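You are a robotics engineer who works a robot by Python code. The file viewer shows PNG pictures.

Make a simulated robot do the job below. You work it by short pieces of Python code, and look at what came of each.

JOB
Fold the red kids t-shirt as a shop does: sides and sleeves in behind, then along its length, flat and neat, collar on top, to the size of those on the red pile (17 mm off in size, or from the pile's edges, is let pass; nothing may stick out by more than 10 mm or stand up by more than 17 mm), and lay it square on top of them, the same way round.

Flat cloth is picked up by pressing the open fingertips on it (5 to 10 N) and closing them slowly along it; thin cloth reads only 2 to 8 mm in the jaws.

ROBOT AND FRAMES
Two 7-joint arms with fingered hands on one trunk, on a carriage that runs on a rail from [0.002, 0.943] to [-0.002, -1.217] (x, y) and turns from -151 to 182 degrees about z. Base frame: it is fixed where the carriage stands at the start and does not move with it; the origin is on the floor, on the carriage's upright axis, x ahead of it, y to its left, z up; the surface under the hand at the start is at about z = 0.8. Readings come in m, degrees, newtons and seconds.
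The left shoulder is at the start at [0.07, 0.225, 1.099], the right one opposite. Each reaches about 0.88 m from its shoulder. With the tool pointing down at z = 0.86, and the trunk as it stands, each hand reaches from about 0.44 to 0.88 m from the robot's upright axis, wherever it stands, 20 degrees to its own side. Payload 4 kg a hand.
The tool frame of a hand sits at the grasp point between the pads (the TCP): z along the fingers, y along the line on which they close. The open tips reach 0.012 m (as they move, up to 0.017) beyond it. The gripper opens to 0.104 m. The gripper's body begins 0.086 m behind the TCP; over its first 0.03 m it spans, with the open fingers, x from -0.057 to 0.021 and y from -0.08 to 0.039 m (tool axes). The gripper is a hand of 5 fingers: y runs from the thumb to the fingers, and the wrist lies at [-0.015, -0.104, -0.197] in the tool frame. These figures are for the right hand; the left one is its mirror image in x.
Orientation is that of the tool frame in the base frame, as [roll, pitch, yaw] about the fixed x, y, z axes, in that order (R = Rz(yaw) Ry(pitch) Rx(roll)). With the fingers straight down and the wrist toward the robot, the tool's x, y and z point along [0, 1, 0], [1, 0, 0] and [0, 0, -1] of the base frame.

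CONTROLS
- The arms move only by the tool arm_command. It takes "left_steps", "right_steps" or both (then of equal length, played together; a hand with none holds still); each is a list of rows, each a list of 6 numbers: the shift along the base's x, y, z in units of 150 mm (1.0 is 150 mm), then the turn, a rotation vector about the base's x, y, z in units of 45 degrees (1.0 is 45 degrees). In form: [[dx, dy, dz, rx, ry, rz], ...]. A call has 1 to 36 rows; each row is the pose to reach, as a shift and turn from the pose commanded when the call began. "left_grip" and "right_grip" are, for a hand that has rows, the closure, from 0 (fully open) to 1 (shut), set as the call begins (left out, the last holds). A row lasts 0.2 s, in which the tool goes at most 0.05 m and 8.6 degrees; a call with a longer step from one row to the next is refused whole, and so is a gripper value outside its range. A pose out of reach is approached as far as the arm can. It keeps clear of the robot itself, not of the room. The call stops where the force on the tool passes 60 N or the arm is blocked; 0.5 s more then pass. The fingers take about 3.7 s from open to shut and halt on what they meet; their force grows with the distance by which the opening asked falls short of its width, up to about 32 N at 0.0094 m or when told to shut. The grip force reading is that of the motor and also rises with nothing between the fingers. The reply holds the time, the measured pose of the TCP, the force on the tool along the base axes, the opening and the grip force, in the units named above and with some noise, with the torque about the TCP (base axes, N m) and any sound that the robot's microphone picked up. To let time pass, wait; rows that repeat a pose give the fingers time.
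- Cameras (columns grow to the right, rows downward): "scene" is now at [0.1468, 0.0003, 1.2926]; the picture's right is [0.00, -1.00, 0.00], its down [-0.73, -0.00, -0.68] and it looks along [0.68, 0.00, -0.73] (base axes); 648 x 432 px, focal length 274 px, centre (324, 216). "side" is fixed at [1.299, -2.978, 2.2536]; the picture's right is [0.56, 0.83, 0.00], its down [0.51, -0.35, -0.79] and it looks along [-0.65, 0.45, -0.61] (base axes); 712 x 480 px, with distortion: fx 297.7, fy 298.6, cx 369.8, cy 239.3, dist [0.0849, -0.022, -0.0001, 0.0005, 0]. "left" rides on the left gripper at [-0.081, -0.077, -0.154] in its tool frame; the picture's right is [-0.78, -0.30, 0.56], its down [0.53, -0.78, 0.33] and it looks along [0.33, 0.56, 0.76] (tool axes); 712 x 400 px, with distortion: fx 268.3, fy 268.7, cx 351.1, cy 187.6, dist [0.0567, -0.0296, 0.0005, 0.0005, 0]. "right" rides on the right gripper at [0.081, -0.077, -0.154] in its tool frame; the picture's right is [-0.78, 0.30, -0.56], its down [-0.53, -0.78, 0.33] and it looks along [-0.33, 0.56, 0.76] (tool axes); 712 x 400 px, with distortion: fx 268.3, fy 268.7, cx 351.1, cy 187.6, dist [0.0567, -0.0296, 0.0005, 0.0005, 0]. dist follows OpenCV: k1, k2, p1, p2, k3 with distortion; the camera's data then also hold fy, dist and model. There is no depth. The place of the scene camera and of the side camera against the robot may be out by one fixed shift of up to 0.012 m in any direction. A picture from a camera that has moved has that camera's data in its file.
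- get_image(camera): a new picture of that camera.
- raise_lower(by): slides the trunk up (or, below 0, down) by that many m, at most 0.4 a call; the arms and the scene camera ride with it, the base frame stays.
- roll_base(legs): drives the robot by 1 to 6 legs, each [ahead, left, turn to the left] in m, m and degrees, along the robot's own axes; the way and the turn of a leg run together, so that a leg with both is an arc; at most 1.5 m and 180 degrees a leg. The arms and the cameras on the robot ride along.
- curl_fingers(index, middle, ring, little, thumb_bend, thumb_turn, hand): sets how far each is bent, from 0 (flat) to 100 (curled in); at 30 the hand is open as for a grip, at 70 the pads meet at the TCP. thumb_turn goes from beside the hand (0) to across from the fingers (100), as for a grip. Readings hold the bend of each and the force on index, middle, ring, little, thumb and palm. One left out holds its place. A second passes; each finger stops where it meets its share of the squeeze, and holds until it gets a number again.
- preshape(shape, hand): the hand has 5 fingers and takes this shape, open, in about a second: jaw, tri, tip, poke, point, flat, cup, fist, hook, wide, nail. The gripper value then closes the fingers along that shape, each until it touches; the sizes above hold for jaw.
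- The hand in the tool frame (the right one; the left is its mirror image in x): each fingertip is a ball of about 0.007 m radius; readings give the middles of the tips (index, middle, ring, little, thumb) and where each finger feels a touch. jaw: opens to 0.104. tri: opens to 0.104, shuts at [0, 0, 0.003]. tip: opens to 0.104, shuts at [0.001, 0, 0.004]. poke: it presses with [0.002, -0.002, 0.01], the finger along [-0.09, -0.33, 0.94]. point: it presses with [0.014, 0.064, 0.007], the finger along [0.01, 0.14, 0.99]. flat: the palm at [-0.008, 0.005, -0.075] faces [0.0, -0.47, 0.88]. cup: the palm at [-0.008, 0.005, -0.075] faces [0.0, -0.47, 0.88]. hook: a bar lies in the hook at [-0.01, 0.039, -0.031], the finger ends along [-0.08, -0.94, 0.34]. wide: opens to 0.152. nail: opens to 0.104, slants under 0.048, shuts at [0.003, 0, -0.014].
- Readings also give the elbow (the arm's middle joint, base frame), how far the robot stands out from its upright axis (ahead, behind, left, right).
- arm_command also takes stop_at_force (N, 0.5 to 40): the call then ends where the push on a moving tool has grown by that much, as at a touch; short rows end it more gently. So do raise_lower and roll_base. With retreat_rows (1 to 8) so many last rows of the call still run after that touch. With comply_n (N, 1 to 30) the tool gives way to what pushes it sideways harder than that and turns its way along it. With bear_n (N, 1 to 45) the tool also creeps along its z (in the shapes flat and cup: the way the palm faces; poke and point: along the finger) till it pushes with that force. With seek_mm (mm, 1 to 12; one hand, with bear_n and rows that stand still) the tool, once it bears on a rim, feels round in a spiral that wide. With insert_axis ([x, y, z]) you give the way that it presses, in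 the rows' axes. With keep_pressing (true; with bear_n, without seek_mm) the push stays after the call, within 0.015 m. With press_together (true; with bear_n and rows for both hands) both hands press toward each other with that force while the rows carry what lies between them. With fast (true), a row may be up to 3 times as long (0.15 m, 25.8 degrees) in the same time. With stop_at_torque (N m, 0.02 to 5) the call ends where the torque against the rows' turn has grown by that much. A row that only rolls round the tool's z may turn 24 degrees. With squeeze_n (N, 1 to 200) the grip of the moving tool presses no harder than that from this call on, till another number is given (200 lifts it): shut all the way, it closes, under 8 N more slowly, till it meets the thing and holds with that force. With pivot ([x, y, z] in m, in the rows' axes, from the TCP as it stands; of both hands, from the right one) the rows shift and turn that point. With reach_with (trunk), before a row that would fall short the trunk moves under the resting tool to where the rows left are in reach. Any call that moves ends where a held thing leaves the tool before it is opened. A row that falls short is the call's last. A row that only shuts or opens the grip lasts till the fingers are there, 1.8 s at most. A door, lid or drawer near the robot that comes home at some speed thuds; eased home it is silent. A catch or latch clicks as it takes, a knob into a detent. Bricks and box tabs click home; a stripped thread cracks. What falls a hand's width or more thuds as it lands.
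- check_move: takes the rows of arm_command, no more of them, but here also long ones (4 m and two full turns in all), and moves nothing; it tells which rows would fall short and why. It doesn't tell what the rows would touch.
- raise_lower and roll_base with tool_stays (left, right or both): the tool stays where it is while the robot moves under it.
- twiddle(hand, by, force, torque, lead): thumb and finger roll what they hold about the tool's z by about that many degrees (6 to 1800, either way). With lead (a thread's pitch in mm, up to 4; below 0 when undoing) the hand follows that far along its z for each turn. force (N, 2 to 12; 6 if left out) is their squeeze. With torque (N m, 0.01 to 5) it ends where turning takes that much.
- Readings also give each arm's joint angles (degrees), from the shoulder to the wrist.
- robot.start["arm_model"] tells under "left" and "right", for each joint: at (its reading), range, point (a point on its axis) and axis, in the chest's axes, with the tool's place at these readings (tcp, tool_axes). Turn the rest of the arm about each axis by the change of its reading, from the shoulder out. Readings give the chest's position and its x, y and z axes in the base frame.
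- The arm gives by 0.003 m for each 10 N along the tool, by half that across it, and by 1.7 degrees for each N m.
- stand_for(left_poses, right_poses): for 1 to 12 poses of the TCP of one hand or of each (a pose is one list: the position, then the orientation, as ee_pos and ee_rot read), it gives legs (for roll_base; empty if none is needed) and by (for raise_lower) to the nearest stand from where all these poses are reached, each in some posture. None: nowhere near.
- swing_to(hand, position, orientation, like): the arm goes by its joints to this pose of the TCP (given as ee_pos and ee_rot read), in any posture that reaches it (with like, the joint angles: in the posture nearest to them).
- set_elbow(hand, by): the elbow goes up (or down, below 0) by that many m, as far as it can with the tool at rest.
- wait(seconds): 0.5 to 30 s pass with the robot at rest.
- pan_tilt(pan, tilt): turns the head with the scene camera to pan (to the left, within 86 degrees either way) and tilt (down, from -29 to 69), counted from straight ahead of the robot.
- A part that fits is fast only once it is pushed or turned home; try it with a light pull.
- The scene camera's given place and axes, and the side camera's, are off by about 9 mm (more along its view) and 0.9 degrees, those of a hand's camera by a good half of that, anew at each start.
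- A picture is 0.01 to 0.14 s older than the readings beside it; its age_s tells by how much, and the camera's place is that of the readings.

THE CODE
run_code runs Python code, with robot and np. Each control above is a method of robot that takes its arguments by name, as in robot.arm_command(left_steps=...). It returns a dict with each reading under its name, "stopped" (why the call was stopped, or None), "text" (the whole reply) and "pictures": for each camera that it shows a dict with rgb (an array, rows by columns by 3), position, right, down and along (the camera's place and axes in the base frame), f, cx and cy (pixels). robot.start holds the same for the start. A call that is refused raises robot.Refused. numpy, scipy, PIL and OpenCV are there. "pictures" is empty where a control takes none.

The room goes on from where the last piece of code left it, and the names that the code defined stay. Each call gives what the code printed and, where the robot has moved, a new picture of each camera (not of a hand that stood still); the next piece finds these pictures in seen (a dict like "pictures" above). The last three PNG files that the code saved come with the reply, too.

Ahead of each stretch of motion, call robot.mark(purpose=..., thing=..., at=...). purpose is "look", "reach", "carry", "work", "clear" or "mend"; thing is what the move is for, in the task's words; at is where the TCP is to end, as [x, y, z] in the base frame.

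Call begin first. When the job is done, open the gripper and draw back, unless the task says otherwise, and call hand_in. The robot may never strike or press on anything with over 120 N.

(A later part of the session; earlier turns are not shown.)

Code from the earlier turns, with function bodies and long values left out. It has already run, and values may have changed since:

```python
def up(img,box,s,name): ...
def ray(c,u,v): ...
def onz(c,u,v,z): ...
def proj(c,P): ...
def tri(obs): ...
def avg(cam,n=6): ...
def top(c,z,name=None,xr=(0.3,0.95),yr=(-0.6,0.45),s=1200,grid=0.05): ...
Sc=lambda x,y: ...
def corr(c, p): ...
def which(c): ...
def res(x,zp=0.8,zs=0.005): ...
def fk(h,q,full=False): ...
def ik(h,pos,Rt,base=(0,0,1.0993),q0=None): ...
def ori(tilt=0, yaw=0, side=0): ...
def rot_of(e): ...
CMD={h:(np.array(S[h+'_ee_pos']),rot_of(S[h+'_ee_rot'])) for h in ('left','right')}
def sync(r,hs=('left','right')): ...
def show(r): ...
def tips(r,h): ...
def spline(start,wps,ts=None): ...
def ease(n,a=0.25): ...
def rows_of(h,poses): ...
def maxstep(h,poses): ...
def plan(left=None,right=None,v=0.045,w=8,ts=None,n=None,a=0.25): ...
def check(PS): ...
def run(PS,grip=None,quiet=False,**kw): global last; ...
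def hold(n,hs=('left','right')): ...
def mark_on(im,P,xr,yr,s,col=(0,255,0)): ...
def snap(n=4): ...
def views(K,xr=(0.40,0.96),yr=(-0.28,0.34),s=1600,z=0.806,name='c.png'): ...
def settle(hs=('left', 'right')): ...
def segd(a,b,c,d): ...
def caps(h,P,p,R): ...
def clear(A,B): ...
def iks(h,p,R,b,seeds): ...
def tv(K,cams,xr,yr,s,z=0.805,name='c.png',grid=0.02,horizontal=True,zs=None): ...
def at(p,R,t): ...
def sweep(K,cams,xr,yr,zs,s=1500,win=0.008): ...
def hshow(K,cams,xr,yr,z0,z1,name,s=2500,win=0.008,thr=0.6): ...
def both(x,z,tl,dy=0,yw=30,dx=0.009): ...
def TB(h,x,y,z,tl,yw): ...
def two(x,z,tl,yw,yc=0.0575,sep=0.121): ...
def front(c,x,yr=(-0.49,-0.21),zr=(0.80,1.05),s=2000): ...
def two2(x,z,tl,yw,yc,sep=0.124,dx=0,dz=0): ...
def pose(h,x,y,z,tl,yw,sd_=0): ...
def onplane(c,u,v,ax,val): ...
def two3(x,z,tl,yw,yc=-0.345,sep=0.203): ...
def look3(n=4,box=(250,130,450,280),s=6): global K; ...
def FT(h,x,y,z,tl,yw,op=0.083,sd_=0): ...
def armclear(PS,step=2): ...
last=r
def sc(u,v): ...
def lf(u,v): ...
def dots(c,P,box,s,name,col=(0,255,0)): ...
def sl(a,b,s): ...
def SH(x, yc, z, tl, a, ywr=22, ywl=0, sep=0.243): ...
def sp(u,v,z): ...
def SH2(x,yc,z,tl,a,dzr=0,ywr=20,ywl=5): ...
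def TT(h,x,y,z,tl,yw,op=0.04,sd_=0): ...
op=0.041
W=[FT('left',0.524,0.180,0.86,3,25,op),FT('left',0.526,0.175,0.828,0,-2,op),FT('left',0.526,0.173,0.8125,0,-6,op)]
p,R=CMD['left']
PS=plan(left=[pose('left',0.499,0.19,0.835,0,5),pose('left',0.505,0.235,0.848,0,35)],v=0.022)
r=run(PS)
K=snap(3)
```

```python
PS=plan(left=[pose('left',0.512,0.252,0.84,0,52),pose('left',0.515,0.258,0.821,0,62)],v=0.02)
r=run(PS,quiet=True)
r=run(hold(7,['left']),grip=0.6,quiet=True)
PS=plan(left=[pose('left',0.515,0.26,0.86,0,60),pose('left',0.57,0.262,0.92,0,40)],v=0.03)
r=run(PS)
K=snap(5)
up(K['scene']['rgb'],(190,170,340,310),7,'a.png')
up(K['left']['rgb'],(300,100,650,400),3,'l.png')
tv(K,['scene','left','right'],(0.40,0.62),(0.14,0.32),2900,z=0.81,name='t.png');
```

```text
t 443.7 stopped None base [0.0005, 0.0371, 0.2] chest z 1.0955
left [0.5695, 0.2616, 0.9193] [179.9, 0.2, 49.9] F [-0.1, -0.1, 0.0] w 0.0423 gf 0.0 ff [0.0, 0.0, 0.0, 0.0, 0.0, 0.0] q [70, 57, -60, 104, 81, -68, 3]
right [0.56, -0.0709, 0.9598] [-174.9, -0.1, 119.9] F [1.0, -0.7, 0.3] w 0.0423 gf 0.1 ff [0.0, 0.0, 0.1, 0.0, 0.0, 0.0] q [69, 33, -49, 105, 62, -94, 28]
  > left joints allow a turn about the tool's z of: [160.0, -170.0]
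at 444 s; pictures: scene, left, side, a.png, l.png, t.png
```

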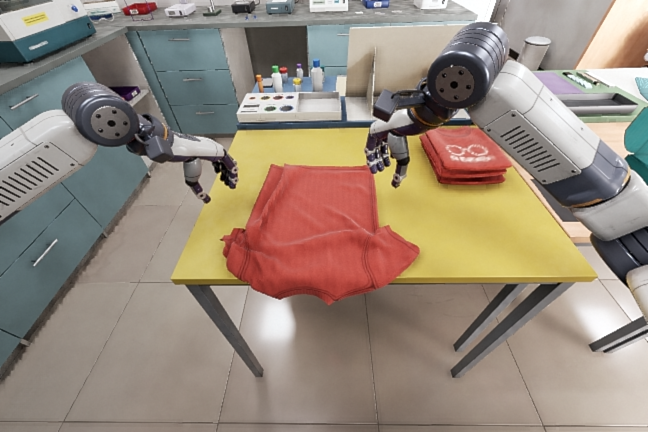

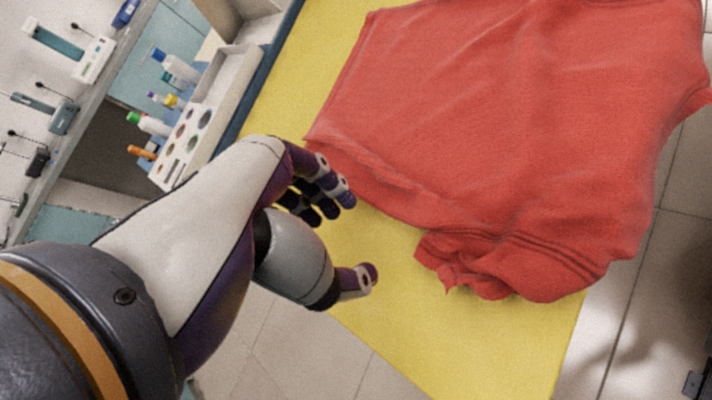

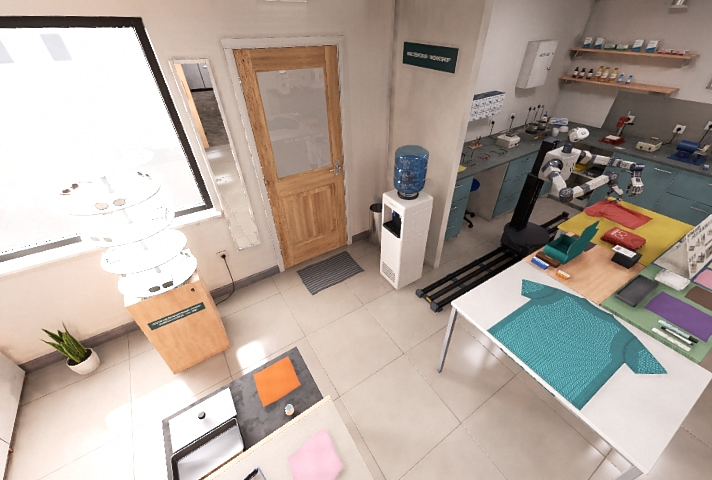

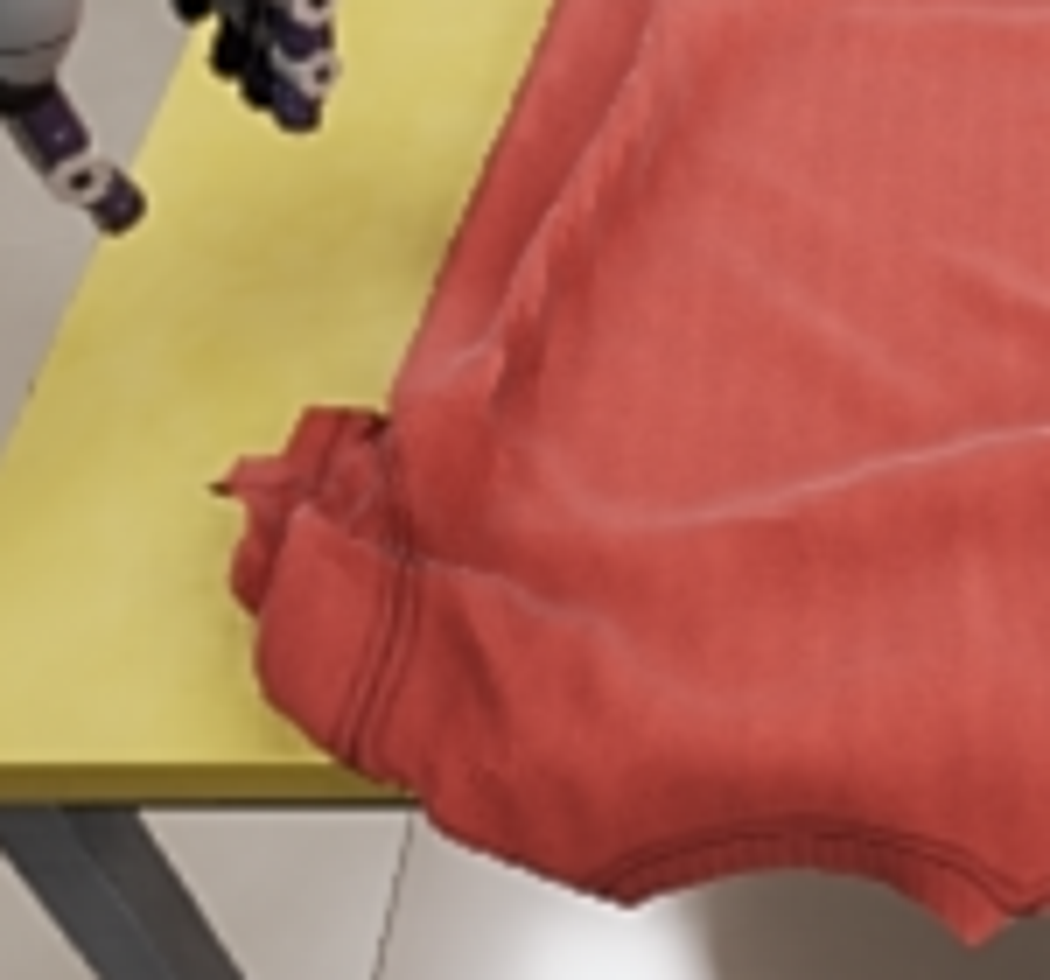

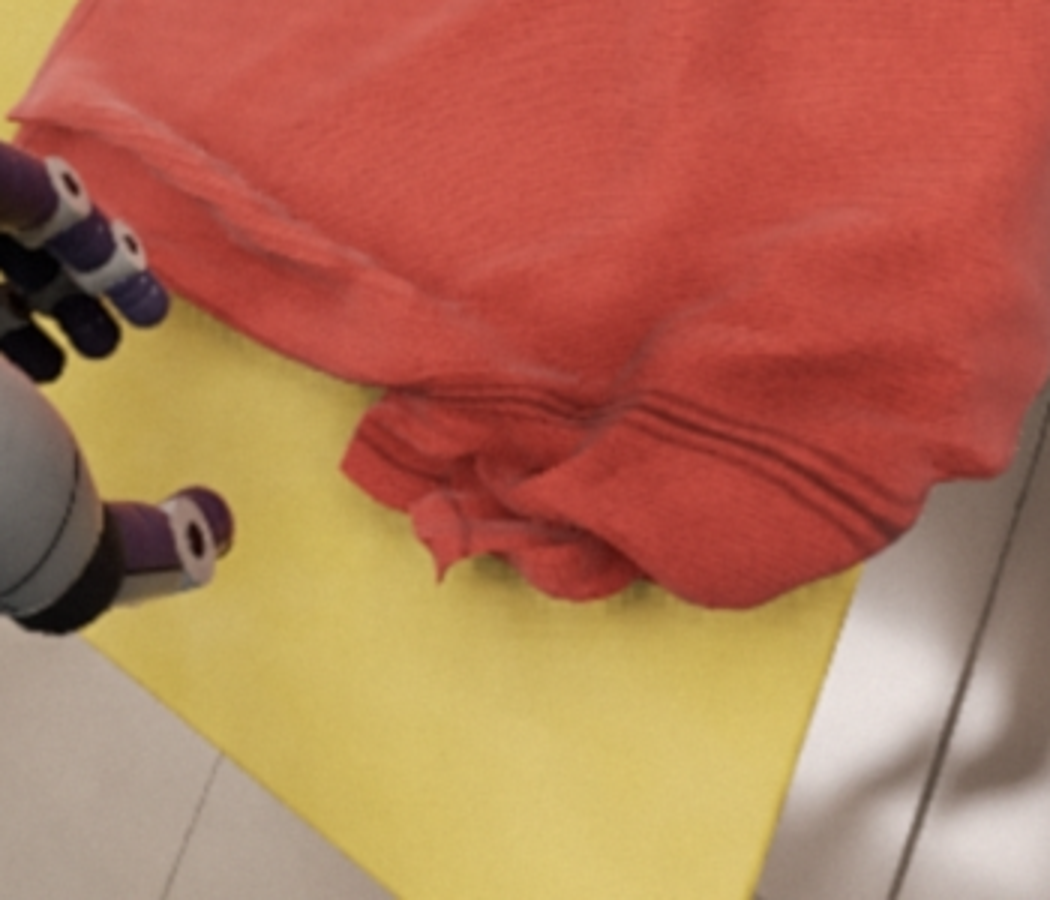

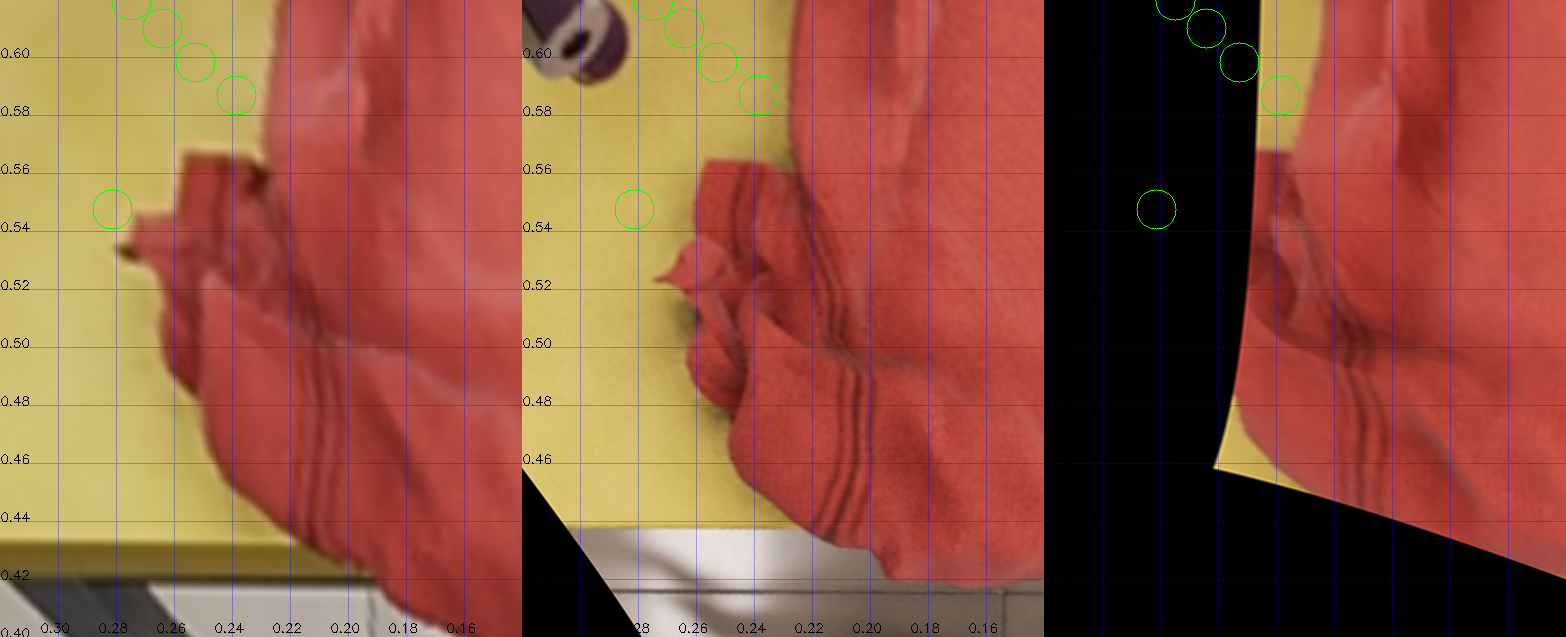

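```python
def sc(u,v): return (K['scene'],190+u/7-0.43,170+v/7-0.43)
def lf(u,v): return (K['left'],300+u/3-0.33,100+v/3-0.33)
for k,v in {'spike':[sc(210,488),lf(440,580)],'far corner':[sc(238,457),lf(411,512)],'ridge end':[sc(303,507),lf(507,492)],'cuff low':[sc(305,408),lf(342,468)],'loop':[sc(248,612),lf(600,598)],'armhole top':[sc(355,765),lf(895,540)]}.items(): print(k,tri(v))
up(K['left']['rgb'],(405,220,535,315),10,'l.png')
up(K['scene']['rgb'],(212,220,262,275),18,'a.png')
tv(K,['scene','right'],(0.40,0.62),(-0.22,-0.02),3700,z=0.81,name='t.png');
```

```text
spike (array([0.51952979, 0.27164758, 0.82589353]), [array([-0.3,  0.2]), array([-0.2, -0.8])])
far corner (array([0.52905643, 0.26041982, 0.83246721]), [array([ 1.1, -0.8]), array([1.3, 3.4])])
ridge end (array([0.51169566, 0.24119878, 0.82540165]), [array([-0.4,  0.3]), array([-0.4, -1. ])])
cuff low (array([0.56288977, 0.25530897, 0.81346387]), [array([-0.2,  0.2]), array([-0.2, -0.6])])
loop (array([0.48512433, 0.25681173, 0.80807234]), [array([-0.6,  0.3]), array([-0.5, -1.6])])
armhole top (array([0.43376281, 0.21397382, 0.80487827]), [array([-0.6,  0.4]), array([-0.9, -1.7])])
at 444 s; pictures: l.png, a.png, t.png
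```

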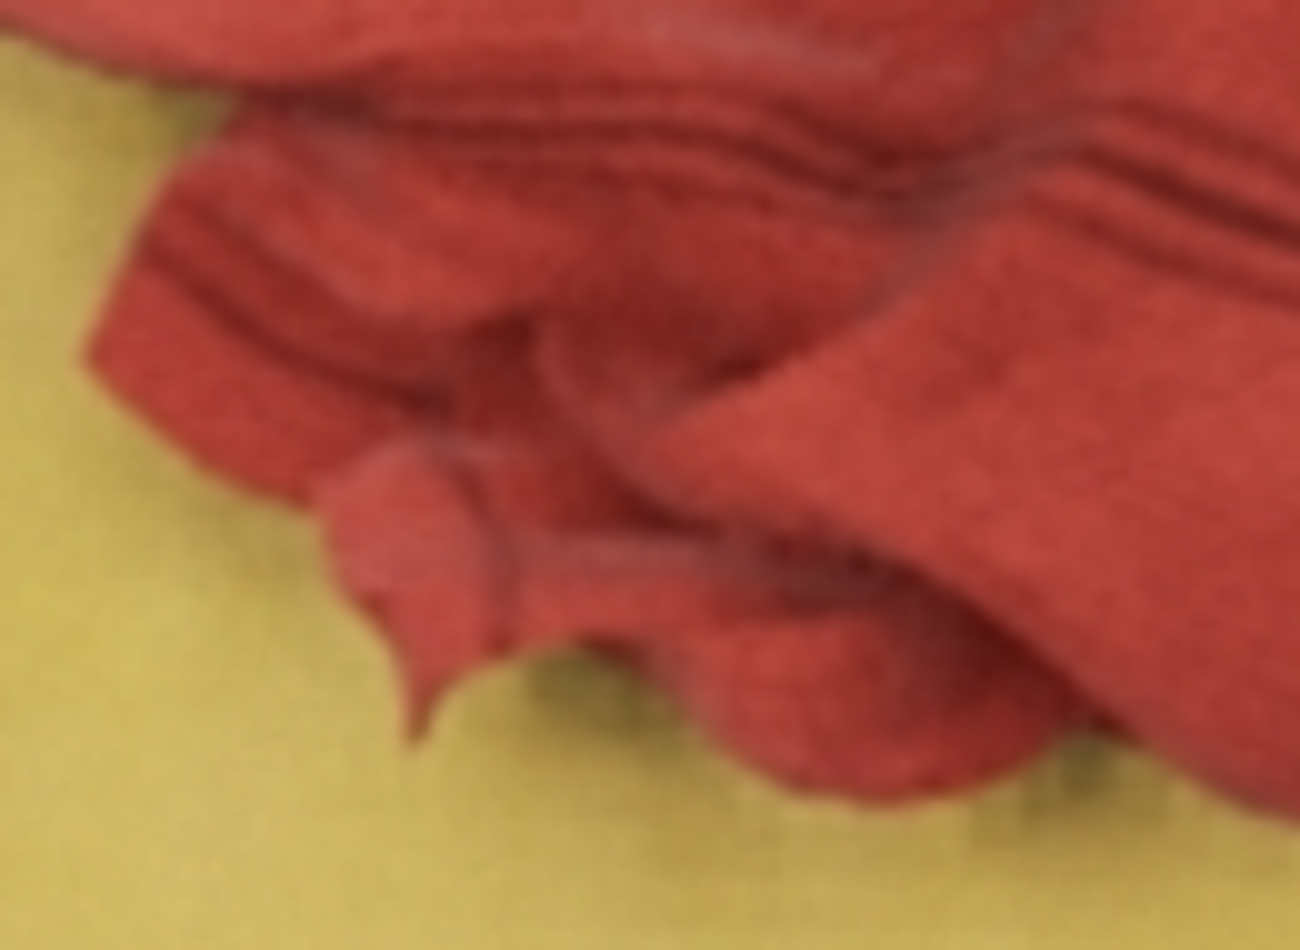

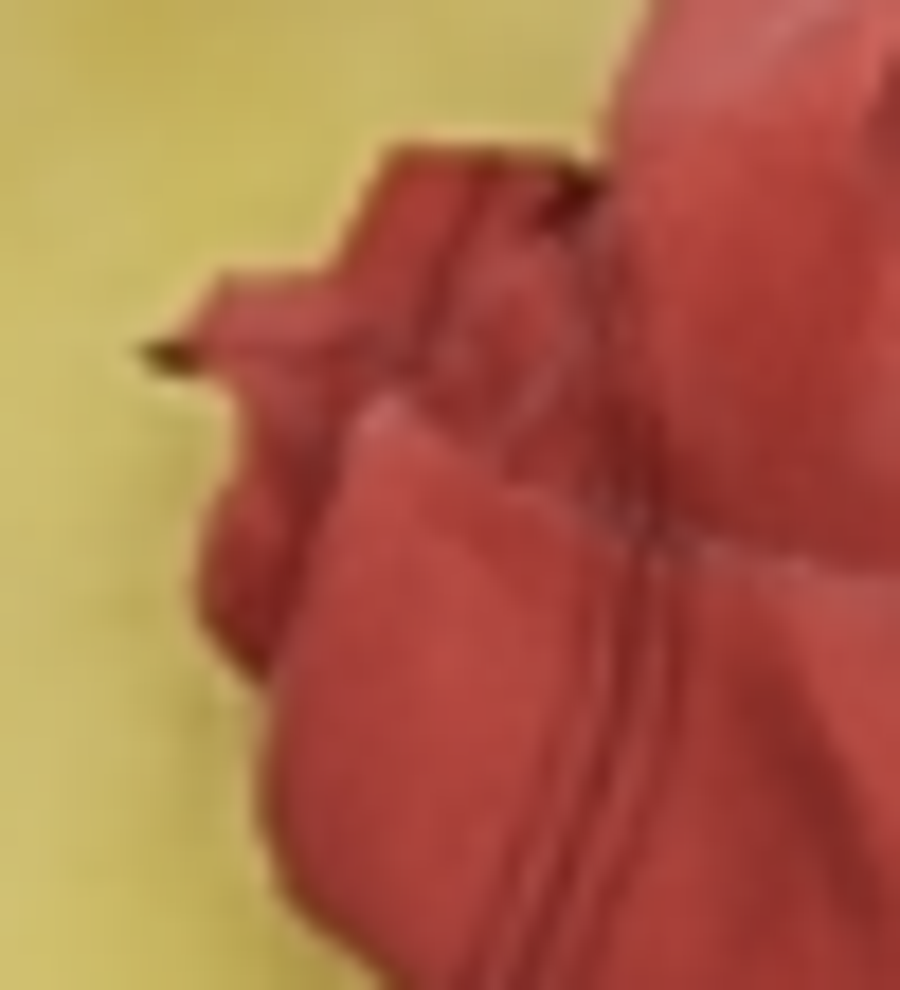

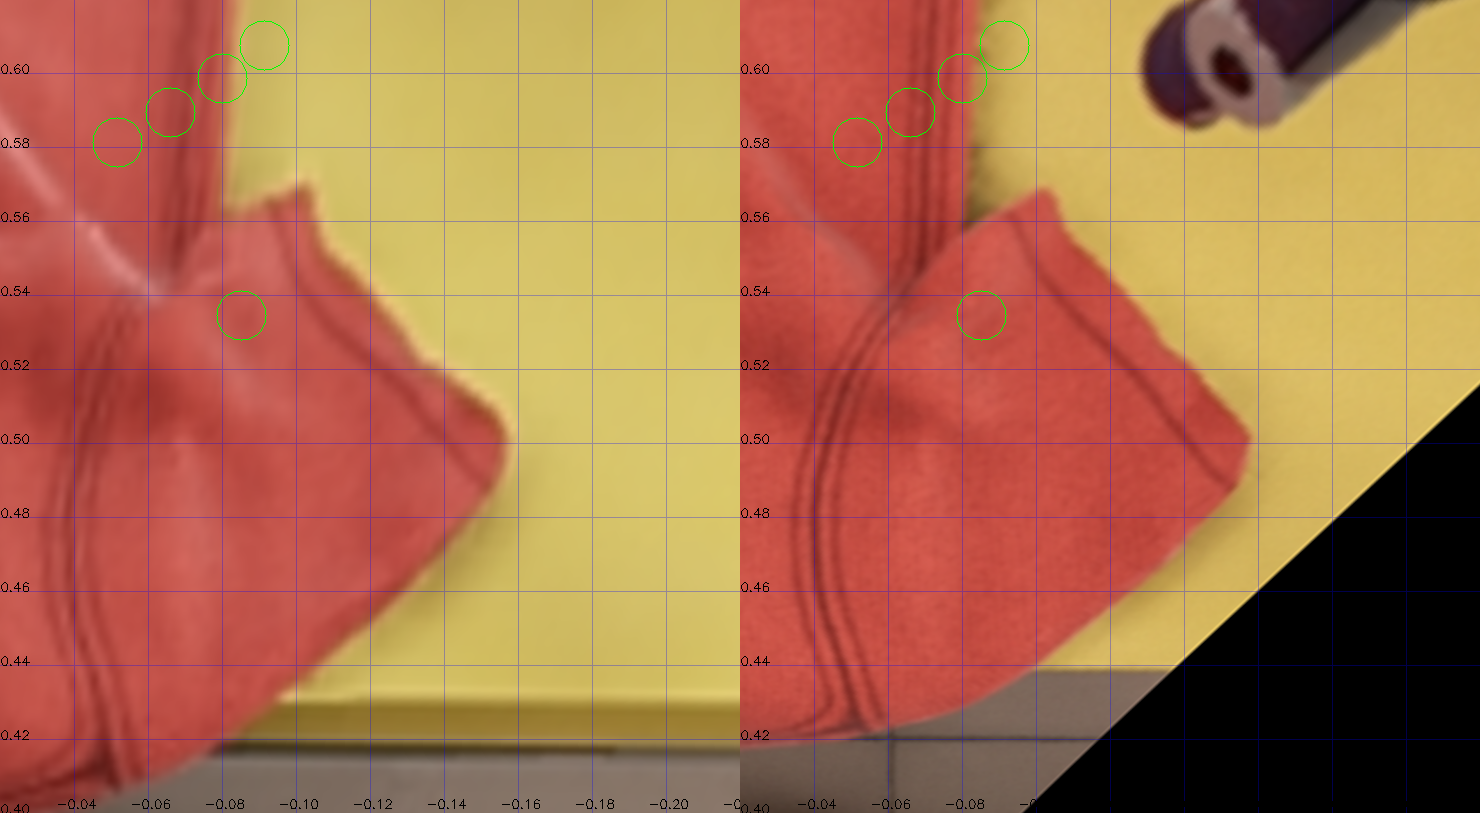

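```python
L=[pose('left',0.53,0.265,0.875,0,12),pose('left',0.517,0.2635,0.845,0,-4),pose('left',0.517,0.263,0.823,0,-6)]
R_=[pose('right',0.53,-0.105,0.895,-2,-20),pose('right',0.518,-0.113,0.845,0,-46),pose('right',0.517,-0.114,0.817,0,-50)]
PS=plan(left=L,right=R_,v=0.025,ts=[0,0.55,0.86,1])
check(PS);print(armclear(PS))
```

```text
16 rows: every row is in reach
left fingertips at the last pose, as now bent (base frame): [[0.545, 0.26, 0.818], [0.544, 0.277, 0.818], [0.543, 0.294, 0.821], [0.542, 0.309, 0.834], [0.488, 0.26, 0.819]]
right fingertips at the last pose, as now bent (base frame): [[0.539, -0.132, 0.814], [0.526, -0.143, 0.813], [0.515, -0.154, 0.817], [0.504, -0.164, 0.829], [0.498, -0.092, 0.814]]
[np.float64(0.232), np.float64(0.217), np.float64(0.196), np.float64(0.177), np.float64(0.161), np.float64(0.148), np.float64(0.145), np.float64(0.145), np.float64(0.145)]
at 444 s; pictures: scene, side
```

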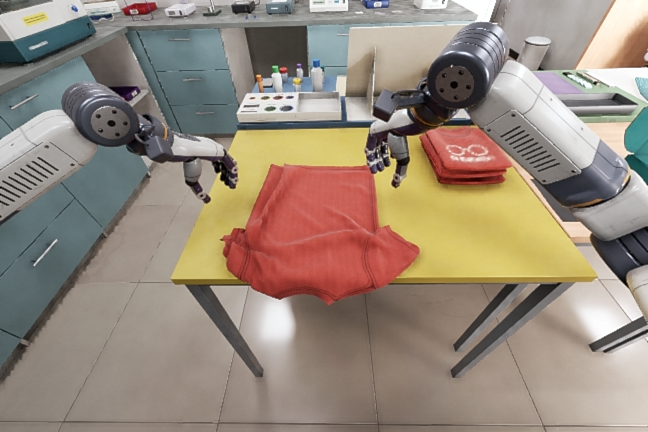

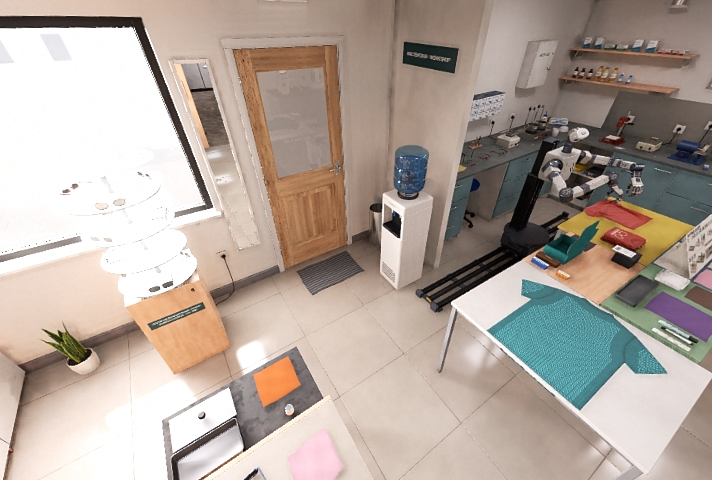

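```python
robot.mark(purpose="mend",thing="both sleeves of the red t-shirt",at=[0.517,0.263,0.823])
r=run(PS,quiet=True)
r=run(hold(4,['right']),bear_n=6.5)
print(tips(r,'left').round(4));print(tips(r,'right').round(4))
K=snap(3)
up(K['left']['rgb'],(250,100,510,350),4,'l.png')
up(K['right']['rgb'],(200,100,460,350),4,'r.png')
```

```text
t 448.4 stopped None base [0.0005, 0.0371, 0.2] chest z 1.096
left [0.5162, 0.2636, 0.8222] [179.8, 0.1, 95.6] F [0.2, -0.1, 0.2] w 0.0423 gf 0.1 ff [0.0, 0.1, 0.0, 0.0, 0.0, 0.0] q [57, 58, -66, 123, 39, -80, 68]
right [0.5173, -0.1145, 0.8129] [-179.8, -0.4, 40.1] F [0.9, -0.8, 5.8] w 0.0429 gf 0.1 ff [0.0, 0.0, 0.0, 0.0, 0.0, 0.0] q [75, 33, -88, 112, 46, -111, 124]
  > right joints allow a turn about the tool's z of: [50.0, -280.0]
[[0.5451 0.2602 0.8189]
 [0.5427 0.2779 0.8172]
 [0.5429 0.2944 0.8212]
 [0.5422 0.3087 0.8348]
 [0.487  0.2615 0.8192]]
[[ 0.5403 -0.1324  0.8096]
 [ 0.5276 -0.143   0.808 ]
 [ 0.5152 -0.1545  0.8122]
 [ 0.5048 -0.1645  0.8246]
 [ 0.5    -0.0928  0.8104]]
at 448 s; pictures: scene, right, left, side, l.png, r.png
```

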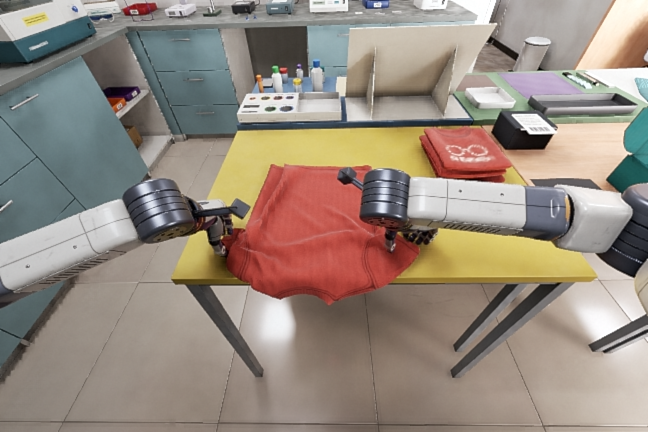

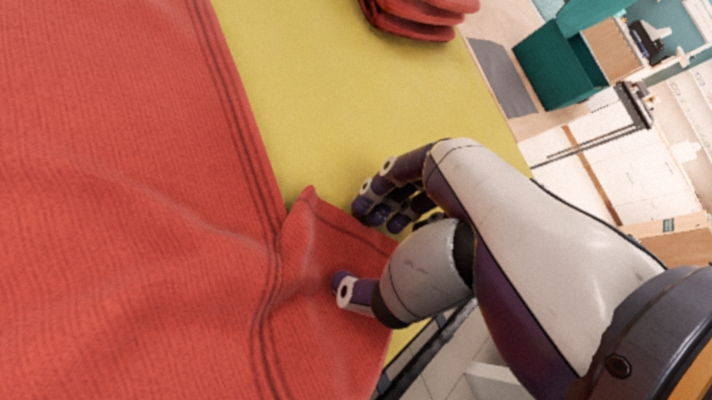

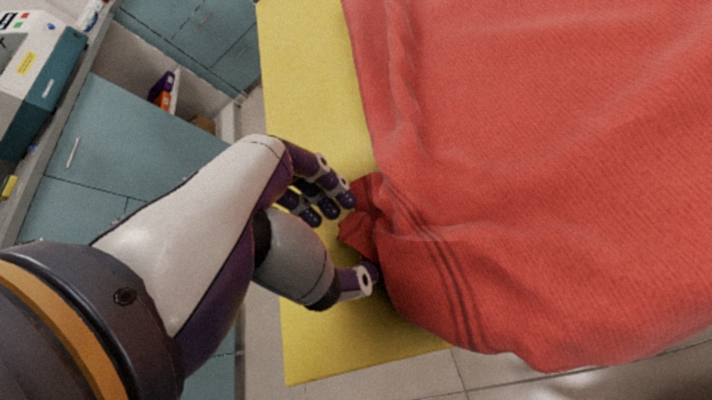

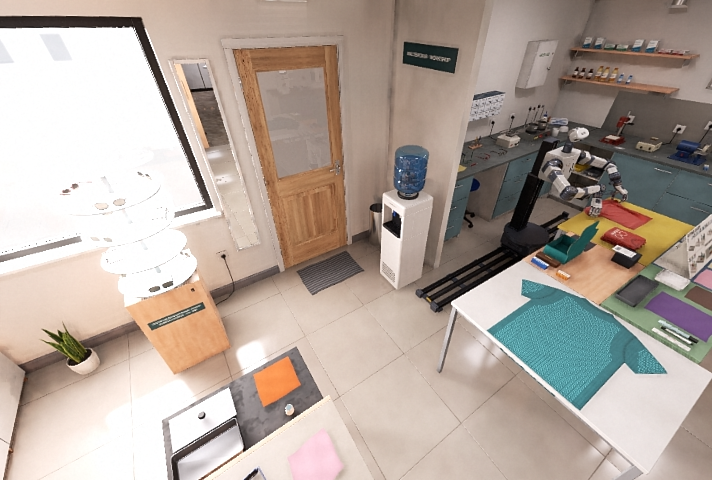

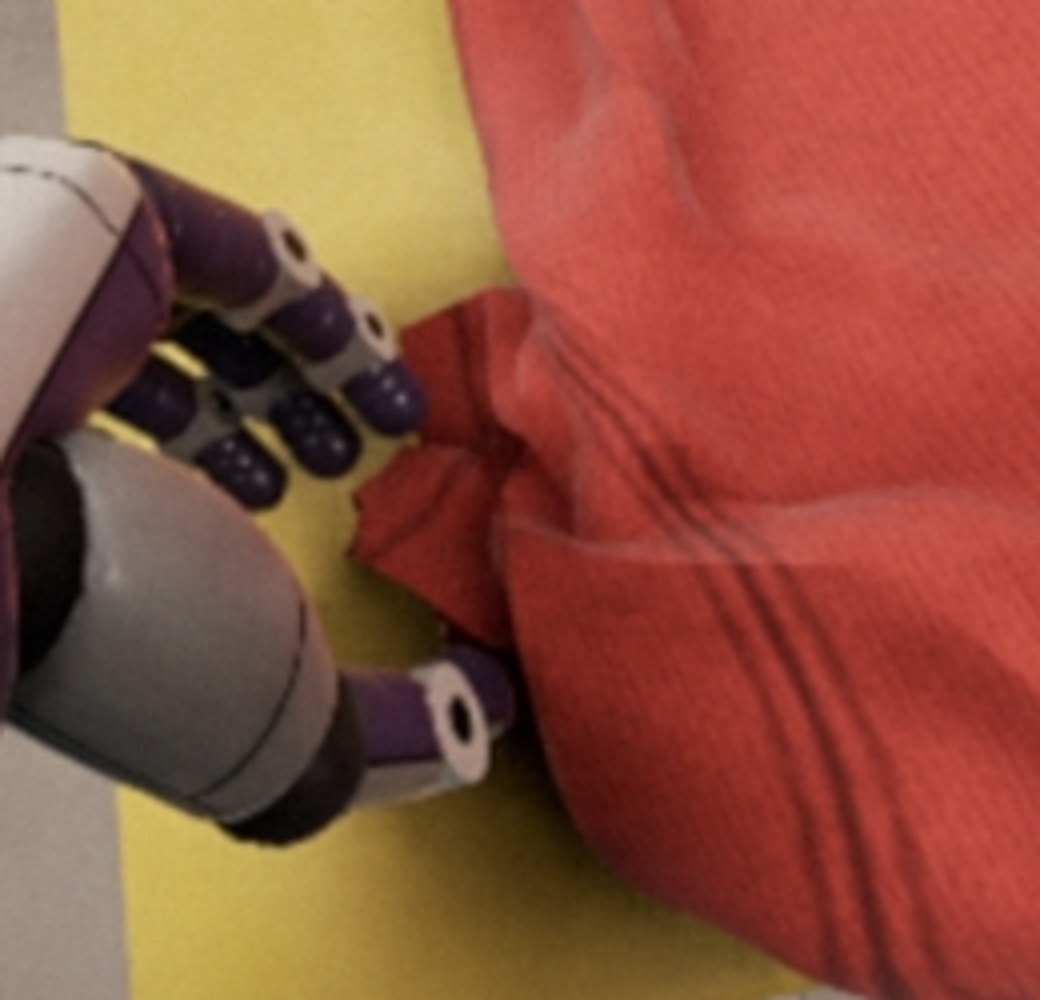

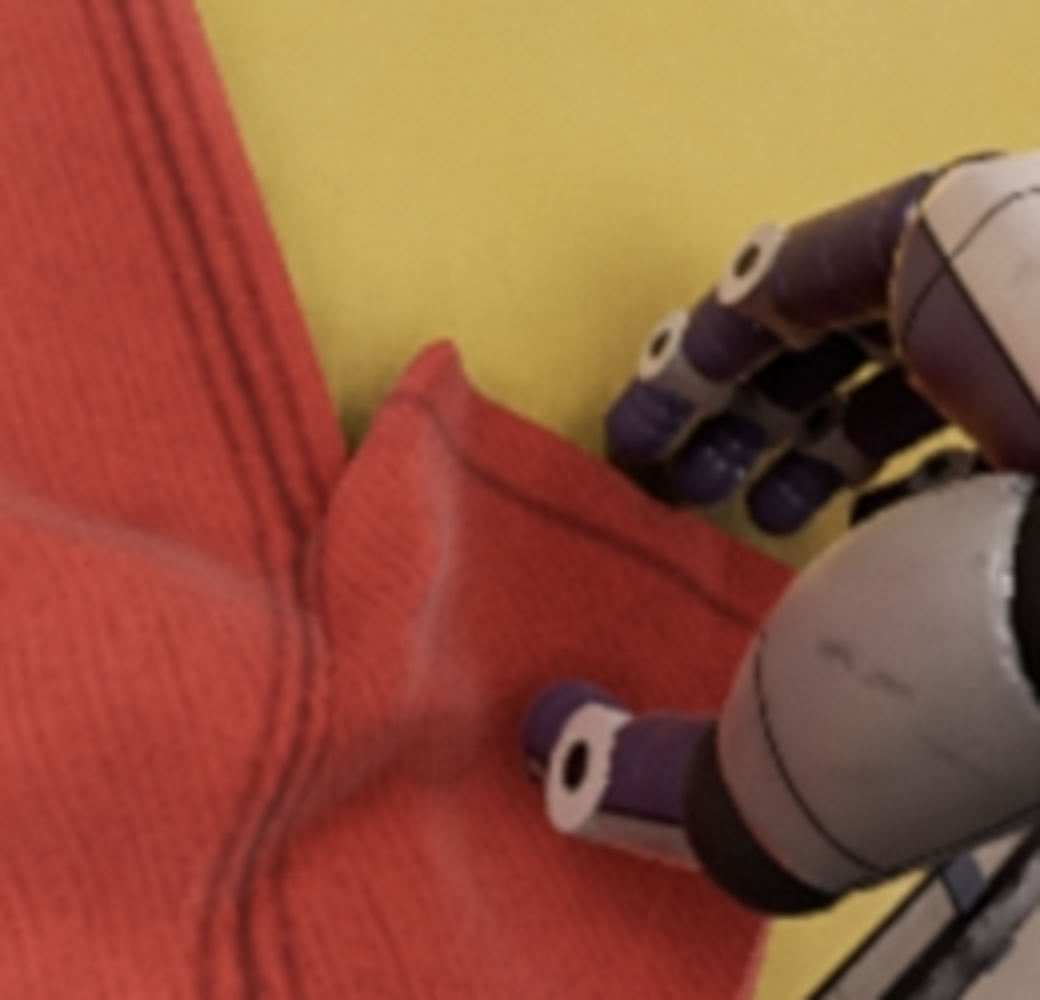

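```python
CMD['right']=(np.array(last['right_ee_pos'])-[0,0,0.0018],ori(0,-50,0))
CMD['left']=(np.array([0.518,0.2625,0.824]),CMD['left'][1])
r=run(hold(10),grip=1)
L=[pose('left',0.518,0.275,0.84,0,5),pose('left',0.522,0.292,0.848,0,40)]
R_=[pose('right',0.521,-0.122,0.838,0,-48),pose('right',0.535,-0.145,0.855,0,-46)]
PS=plan(left=L,right=R_,v=0.02)
r=run(PS)
look3(box=(180,140,460,320),s=5)
```

```text
t 452.6 stopped None base [0.0005, 0.0371, 0.2] chest z 1.0959
left [0.516, 0.2636, 0.8223] [179.8, 0.1, 95.6] F [-0.1, 0.4, 0.2] w 0.0 gf 31.7 ff [0.0, 0.0, 0.0, 0.1, 0.0, 0.1] q [57, 58, -66, 123, 39, -80, 68]
right [0.5166, -0.1154, 0.8119] [179.8, -0.3, 40.0] F [-0.2, -1.3, 4.9] w 0.0015 gf 31.9 ff [4.2, 0.1, 0.0, 0.1, 0.1, 0.0] q [75, 33, -88, 112, 46, -111, 124]
  > left joints allow a turn about the tool's z of: [230.0, -100.0]
  > right joints allow a turn about the tool's z of: [50.0, -280.0]
t 454.6 stopped None base [0.0005, 0.0371, 0.2] chest z 1.0938
left [0.5206, 0.2924, 0.846] [-180.0, 0.0, 49.9] F [0.2, -0.6, -0.1] w 0.0 gf 31.8 ff [0.1, 0.1, 0.0, 0.1, 0.2, 0.0] q [61, 68, -64, 113, 79, -56, 2]
right [0.5344, -0.1456, 0.8536] [-179.9, 0.0, 43.8] F [1.1, -0.2, 0.0] w 0.0012 gf 32.2 ff [0.1, 0.1, 0.0, 0.1, 0.0, 0.0] q [90, 38, -97, 113, 55, -102, 120]
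  > left joints allow a turn about the tool's z of: [180.0, -150.0]
  > right joints allow a turn about the tool's z of: [60.0, -270.0]
at 455 s; pictures: scene, right, left, side, a.png, l.png, r.png
```

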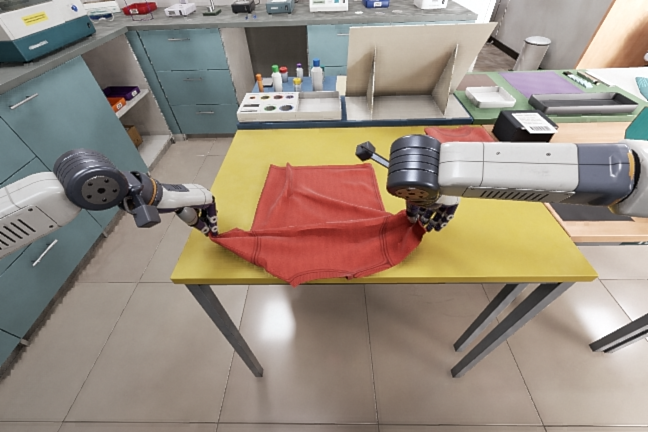

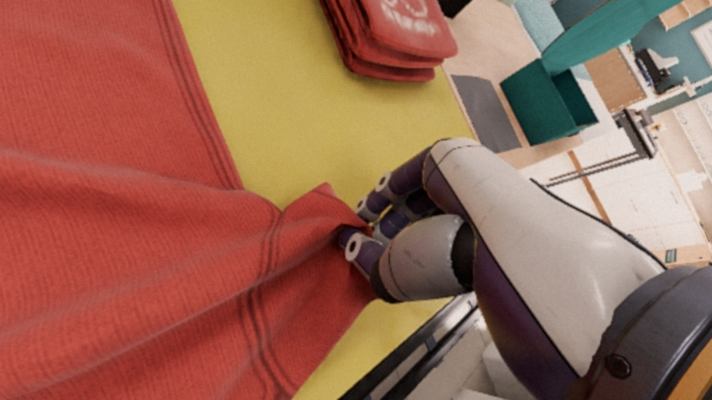

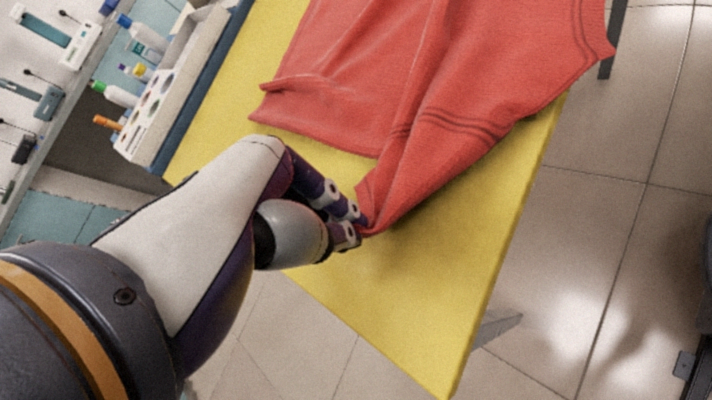

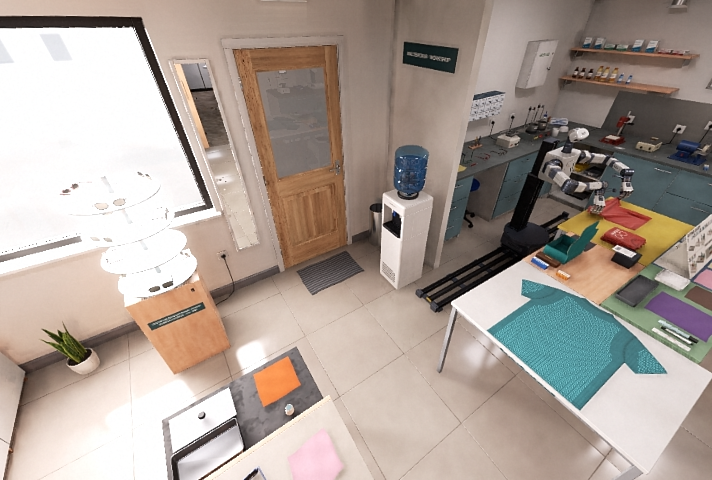

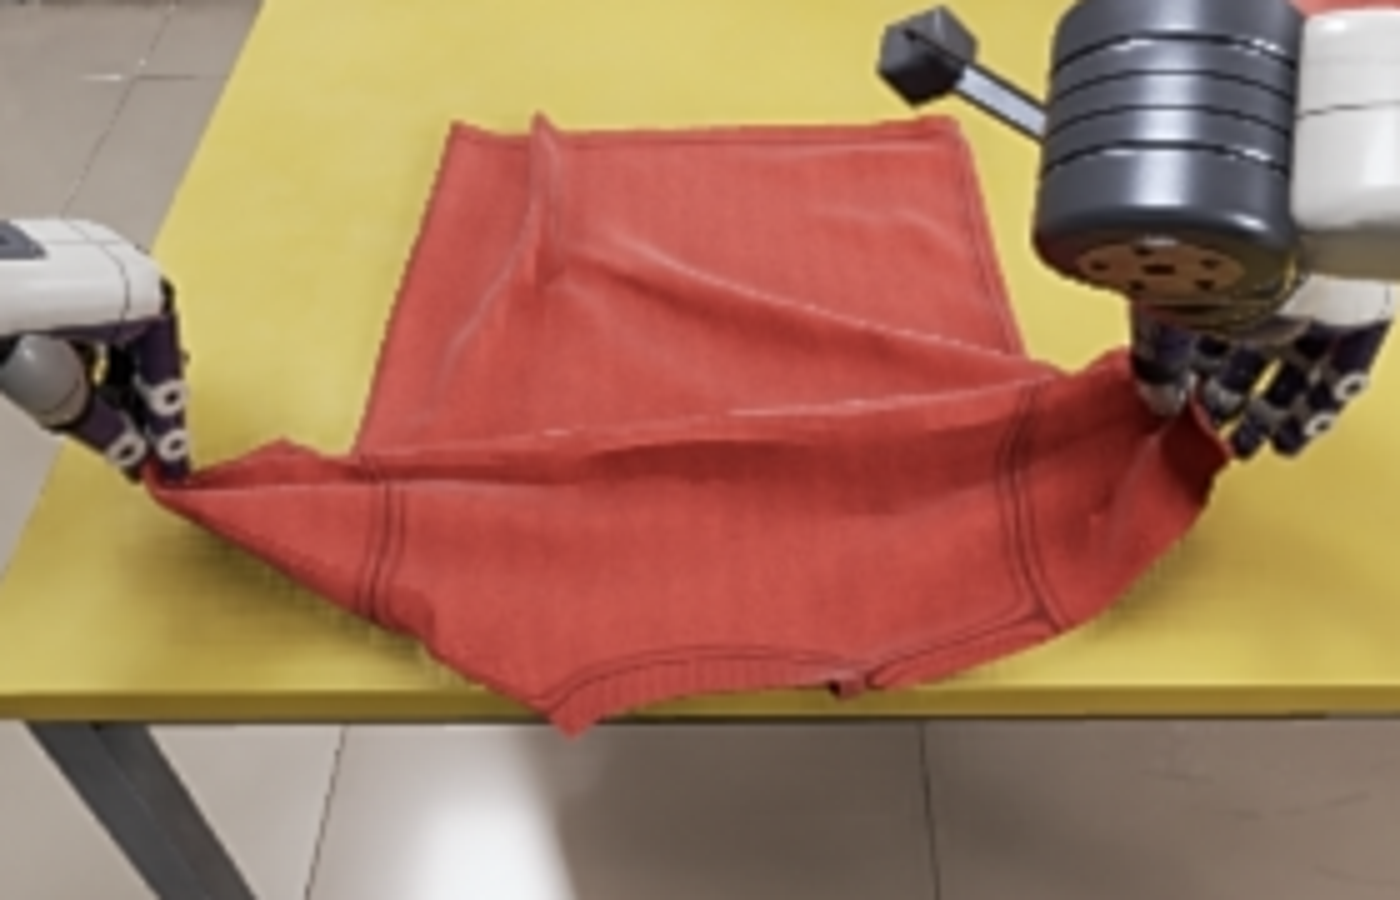

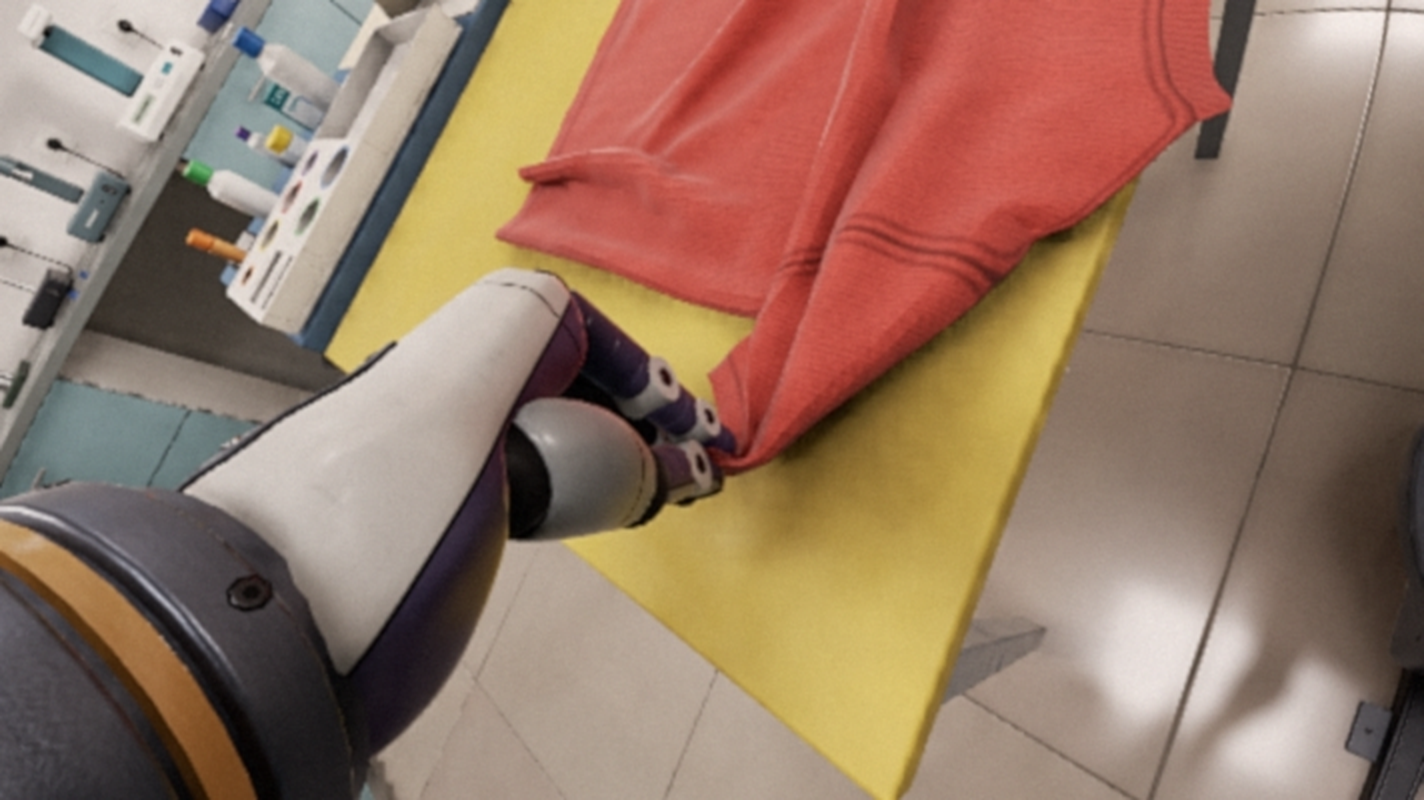

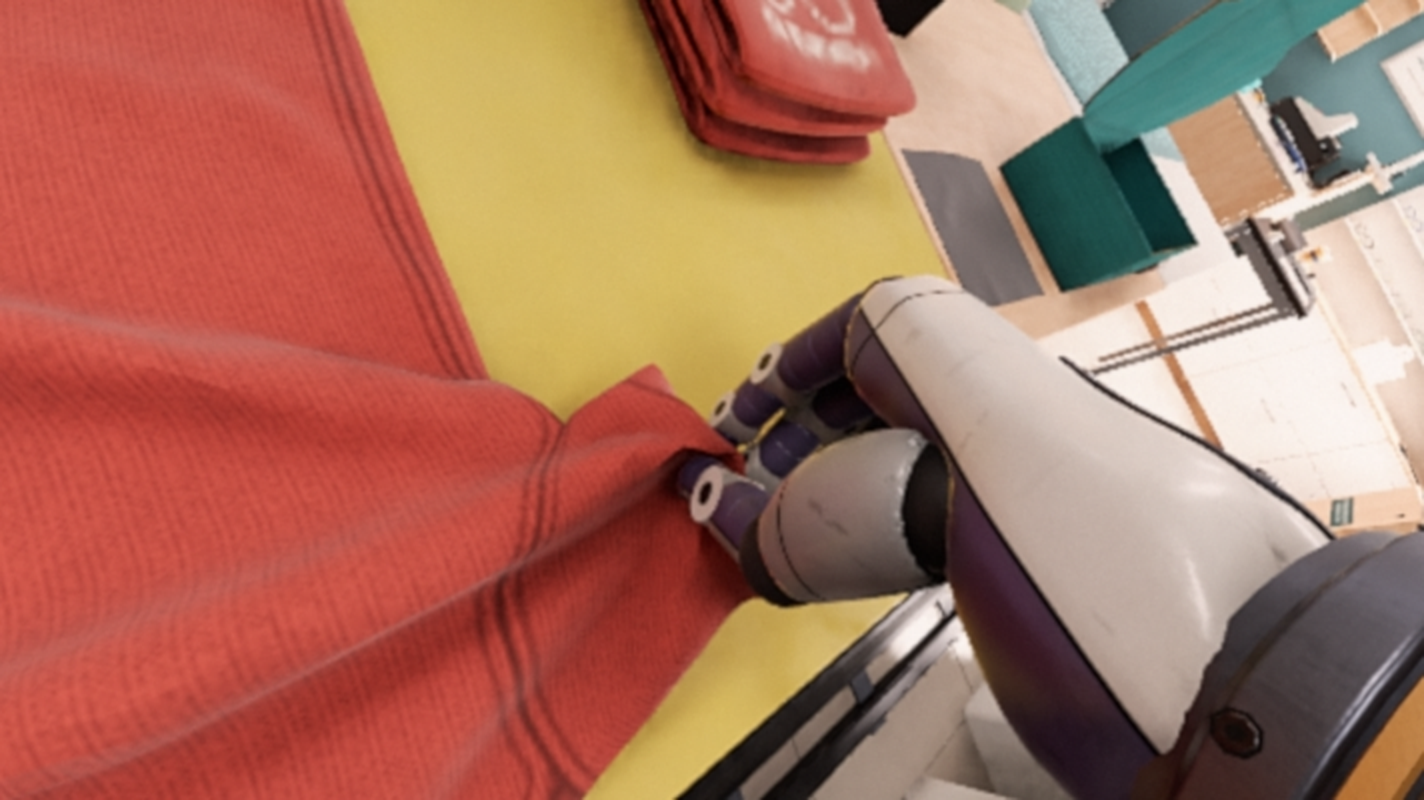

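```python
def sc(u,v): return (K['scene'],180+u/5-0.4,140+v/5-0.4)
def lf(u,v): return (K['left'],u/2-.25,v/2-.25)
for k,v in {'neck L':[sc(575,737),lf(1230,107)],'notch':[sc(428,652),lf(1032,243)],'seam end':[sc(378,622),lf(990,285)],'cuff low':[sc(282,438),lf(710,378)],'hem L':[sc(453,122),lf(497,237)],'hem ridge':[sc(540,112),lf(520,172)]}.items(): print(k,tri(v))
tv(K,['scene'],(0.38,0.90),(-0.24,0.34),2200,z=0.808,name='t.png');
```

```text
neck L (array([0.41757558, 0.10429295, 0.7959052 ]), [array([-0.3,  0.7]), array([-1.9, -1.3])])
notch (array([0.45588895, 0.16604848, 0.8022291 ]), [array([ 0.2, -0.4]), array([0.9, 0.7])])
seam end (array([0.46328164, 0.18716997, 0.8103393 ]), [array([-0.2,  0.5]), array([-1.3, -1.1])])
cuff low (array([0.56821021, 0.25139161, 0.80521576]), [array([-0.1,  0.9]), array([-1.9, -1.2])])
hem L (array([0.81459507, 0.20334801, 0.8068328 ]), [array([0.3, 0.7]), array([-1.5, -0.2])])
hem ridge (array([0.81300446, 0.15106044, 0.81408503]), [array([0.3, 0.6]), array([-1.3, -0.2])])
at 455 s; pictures: t.png
```

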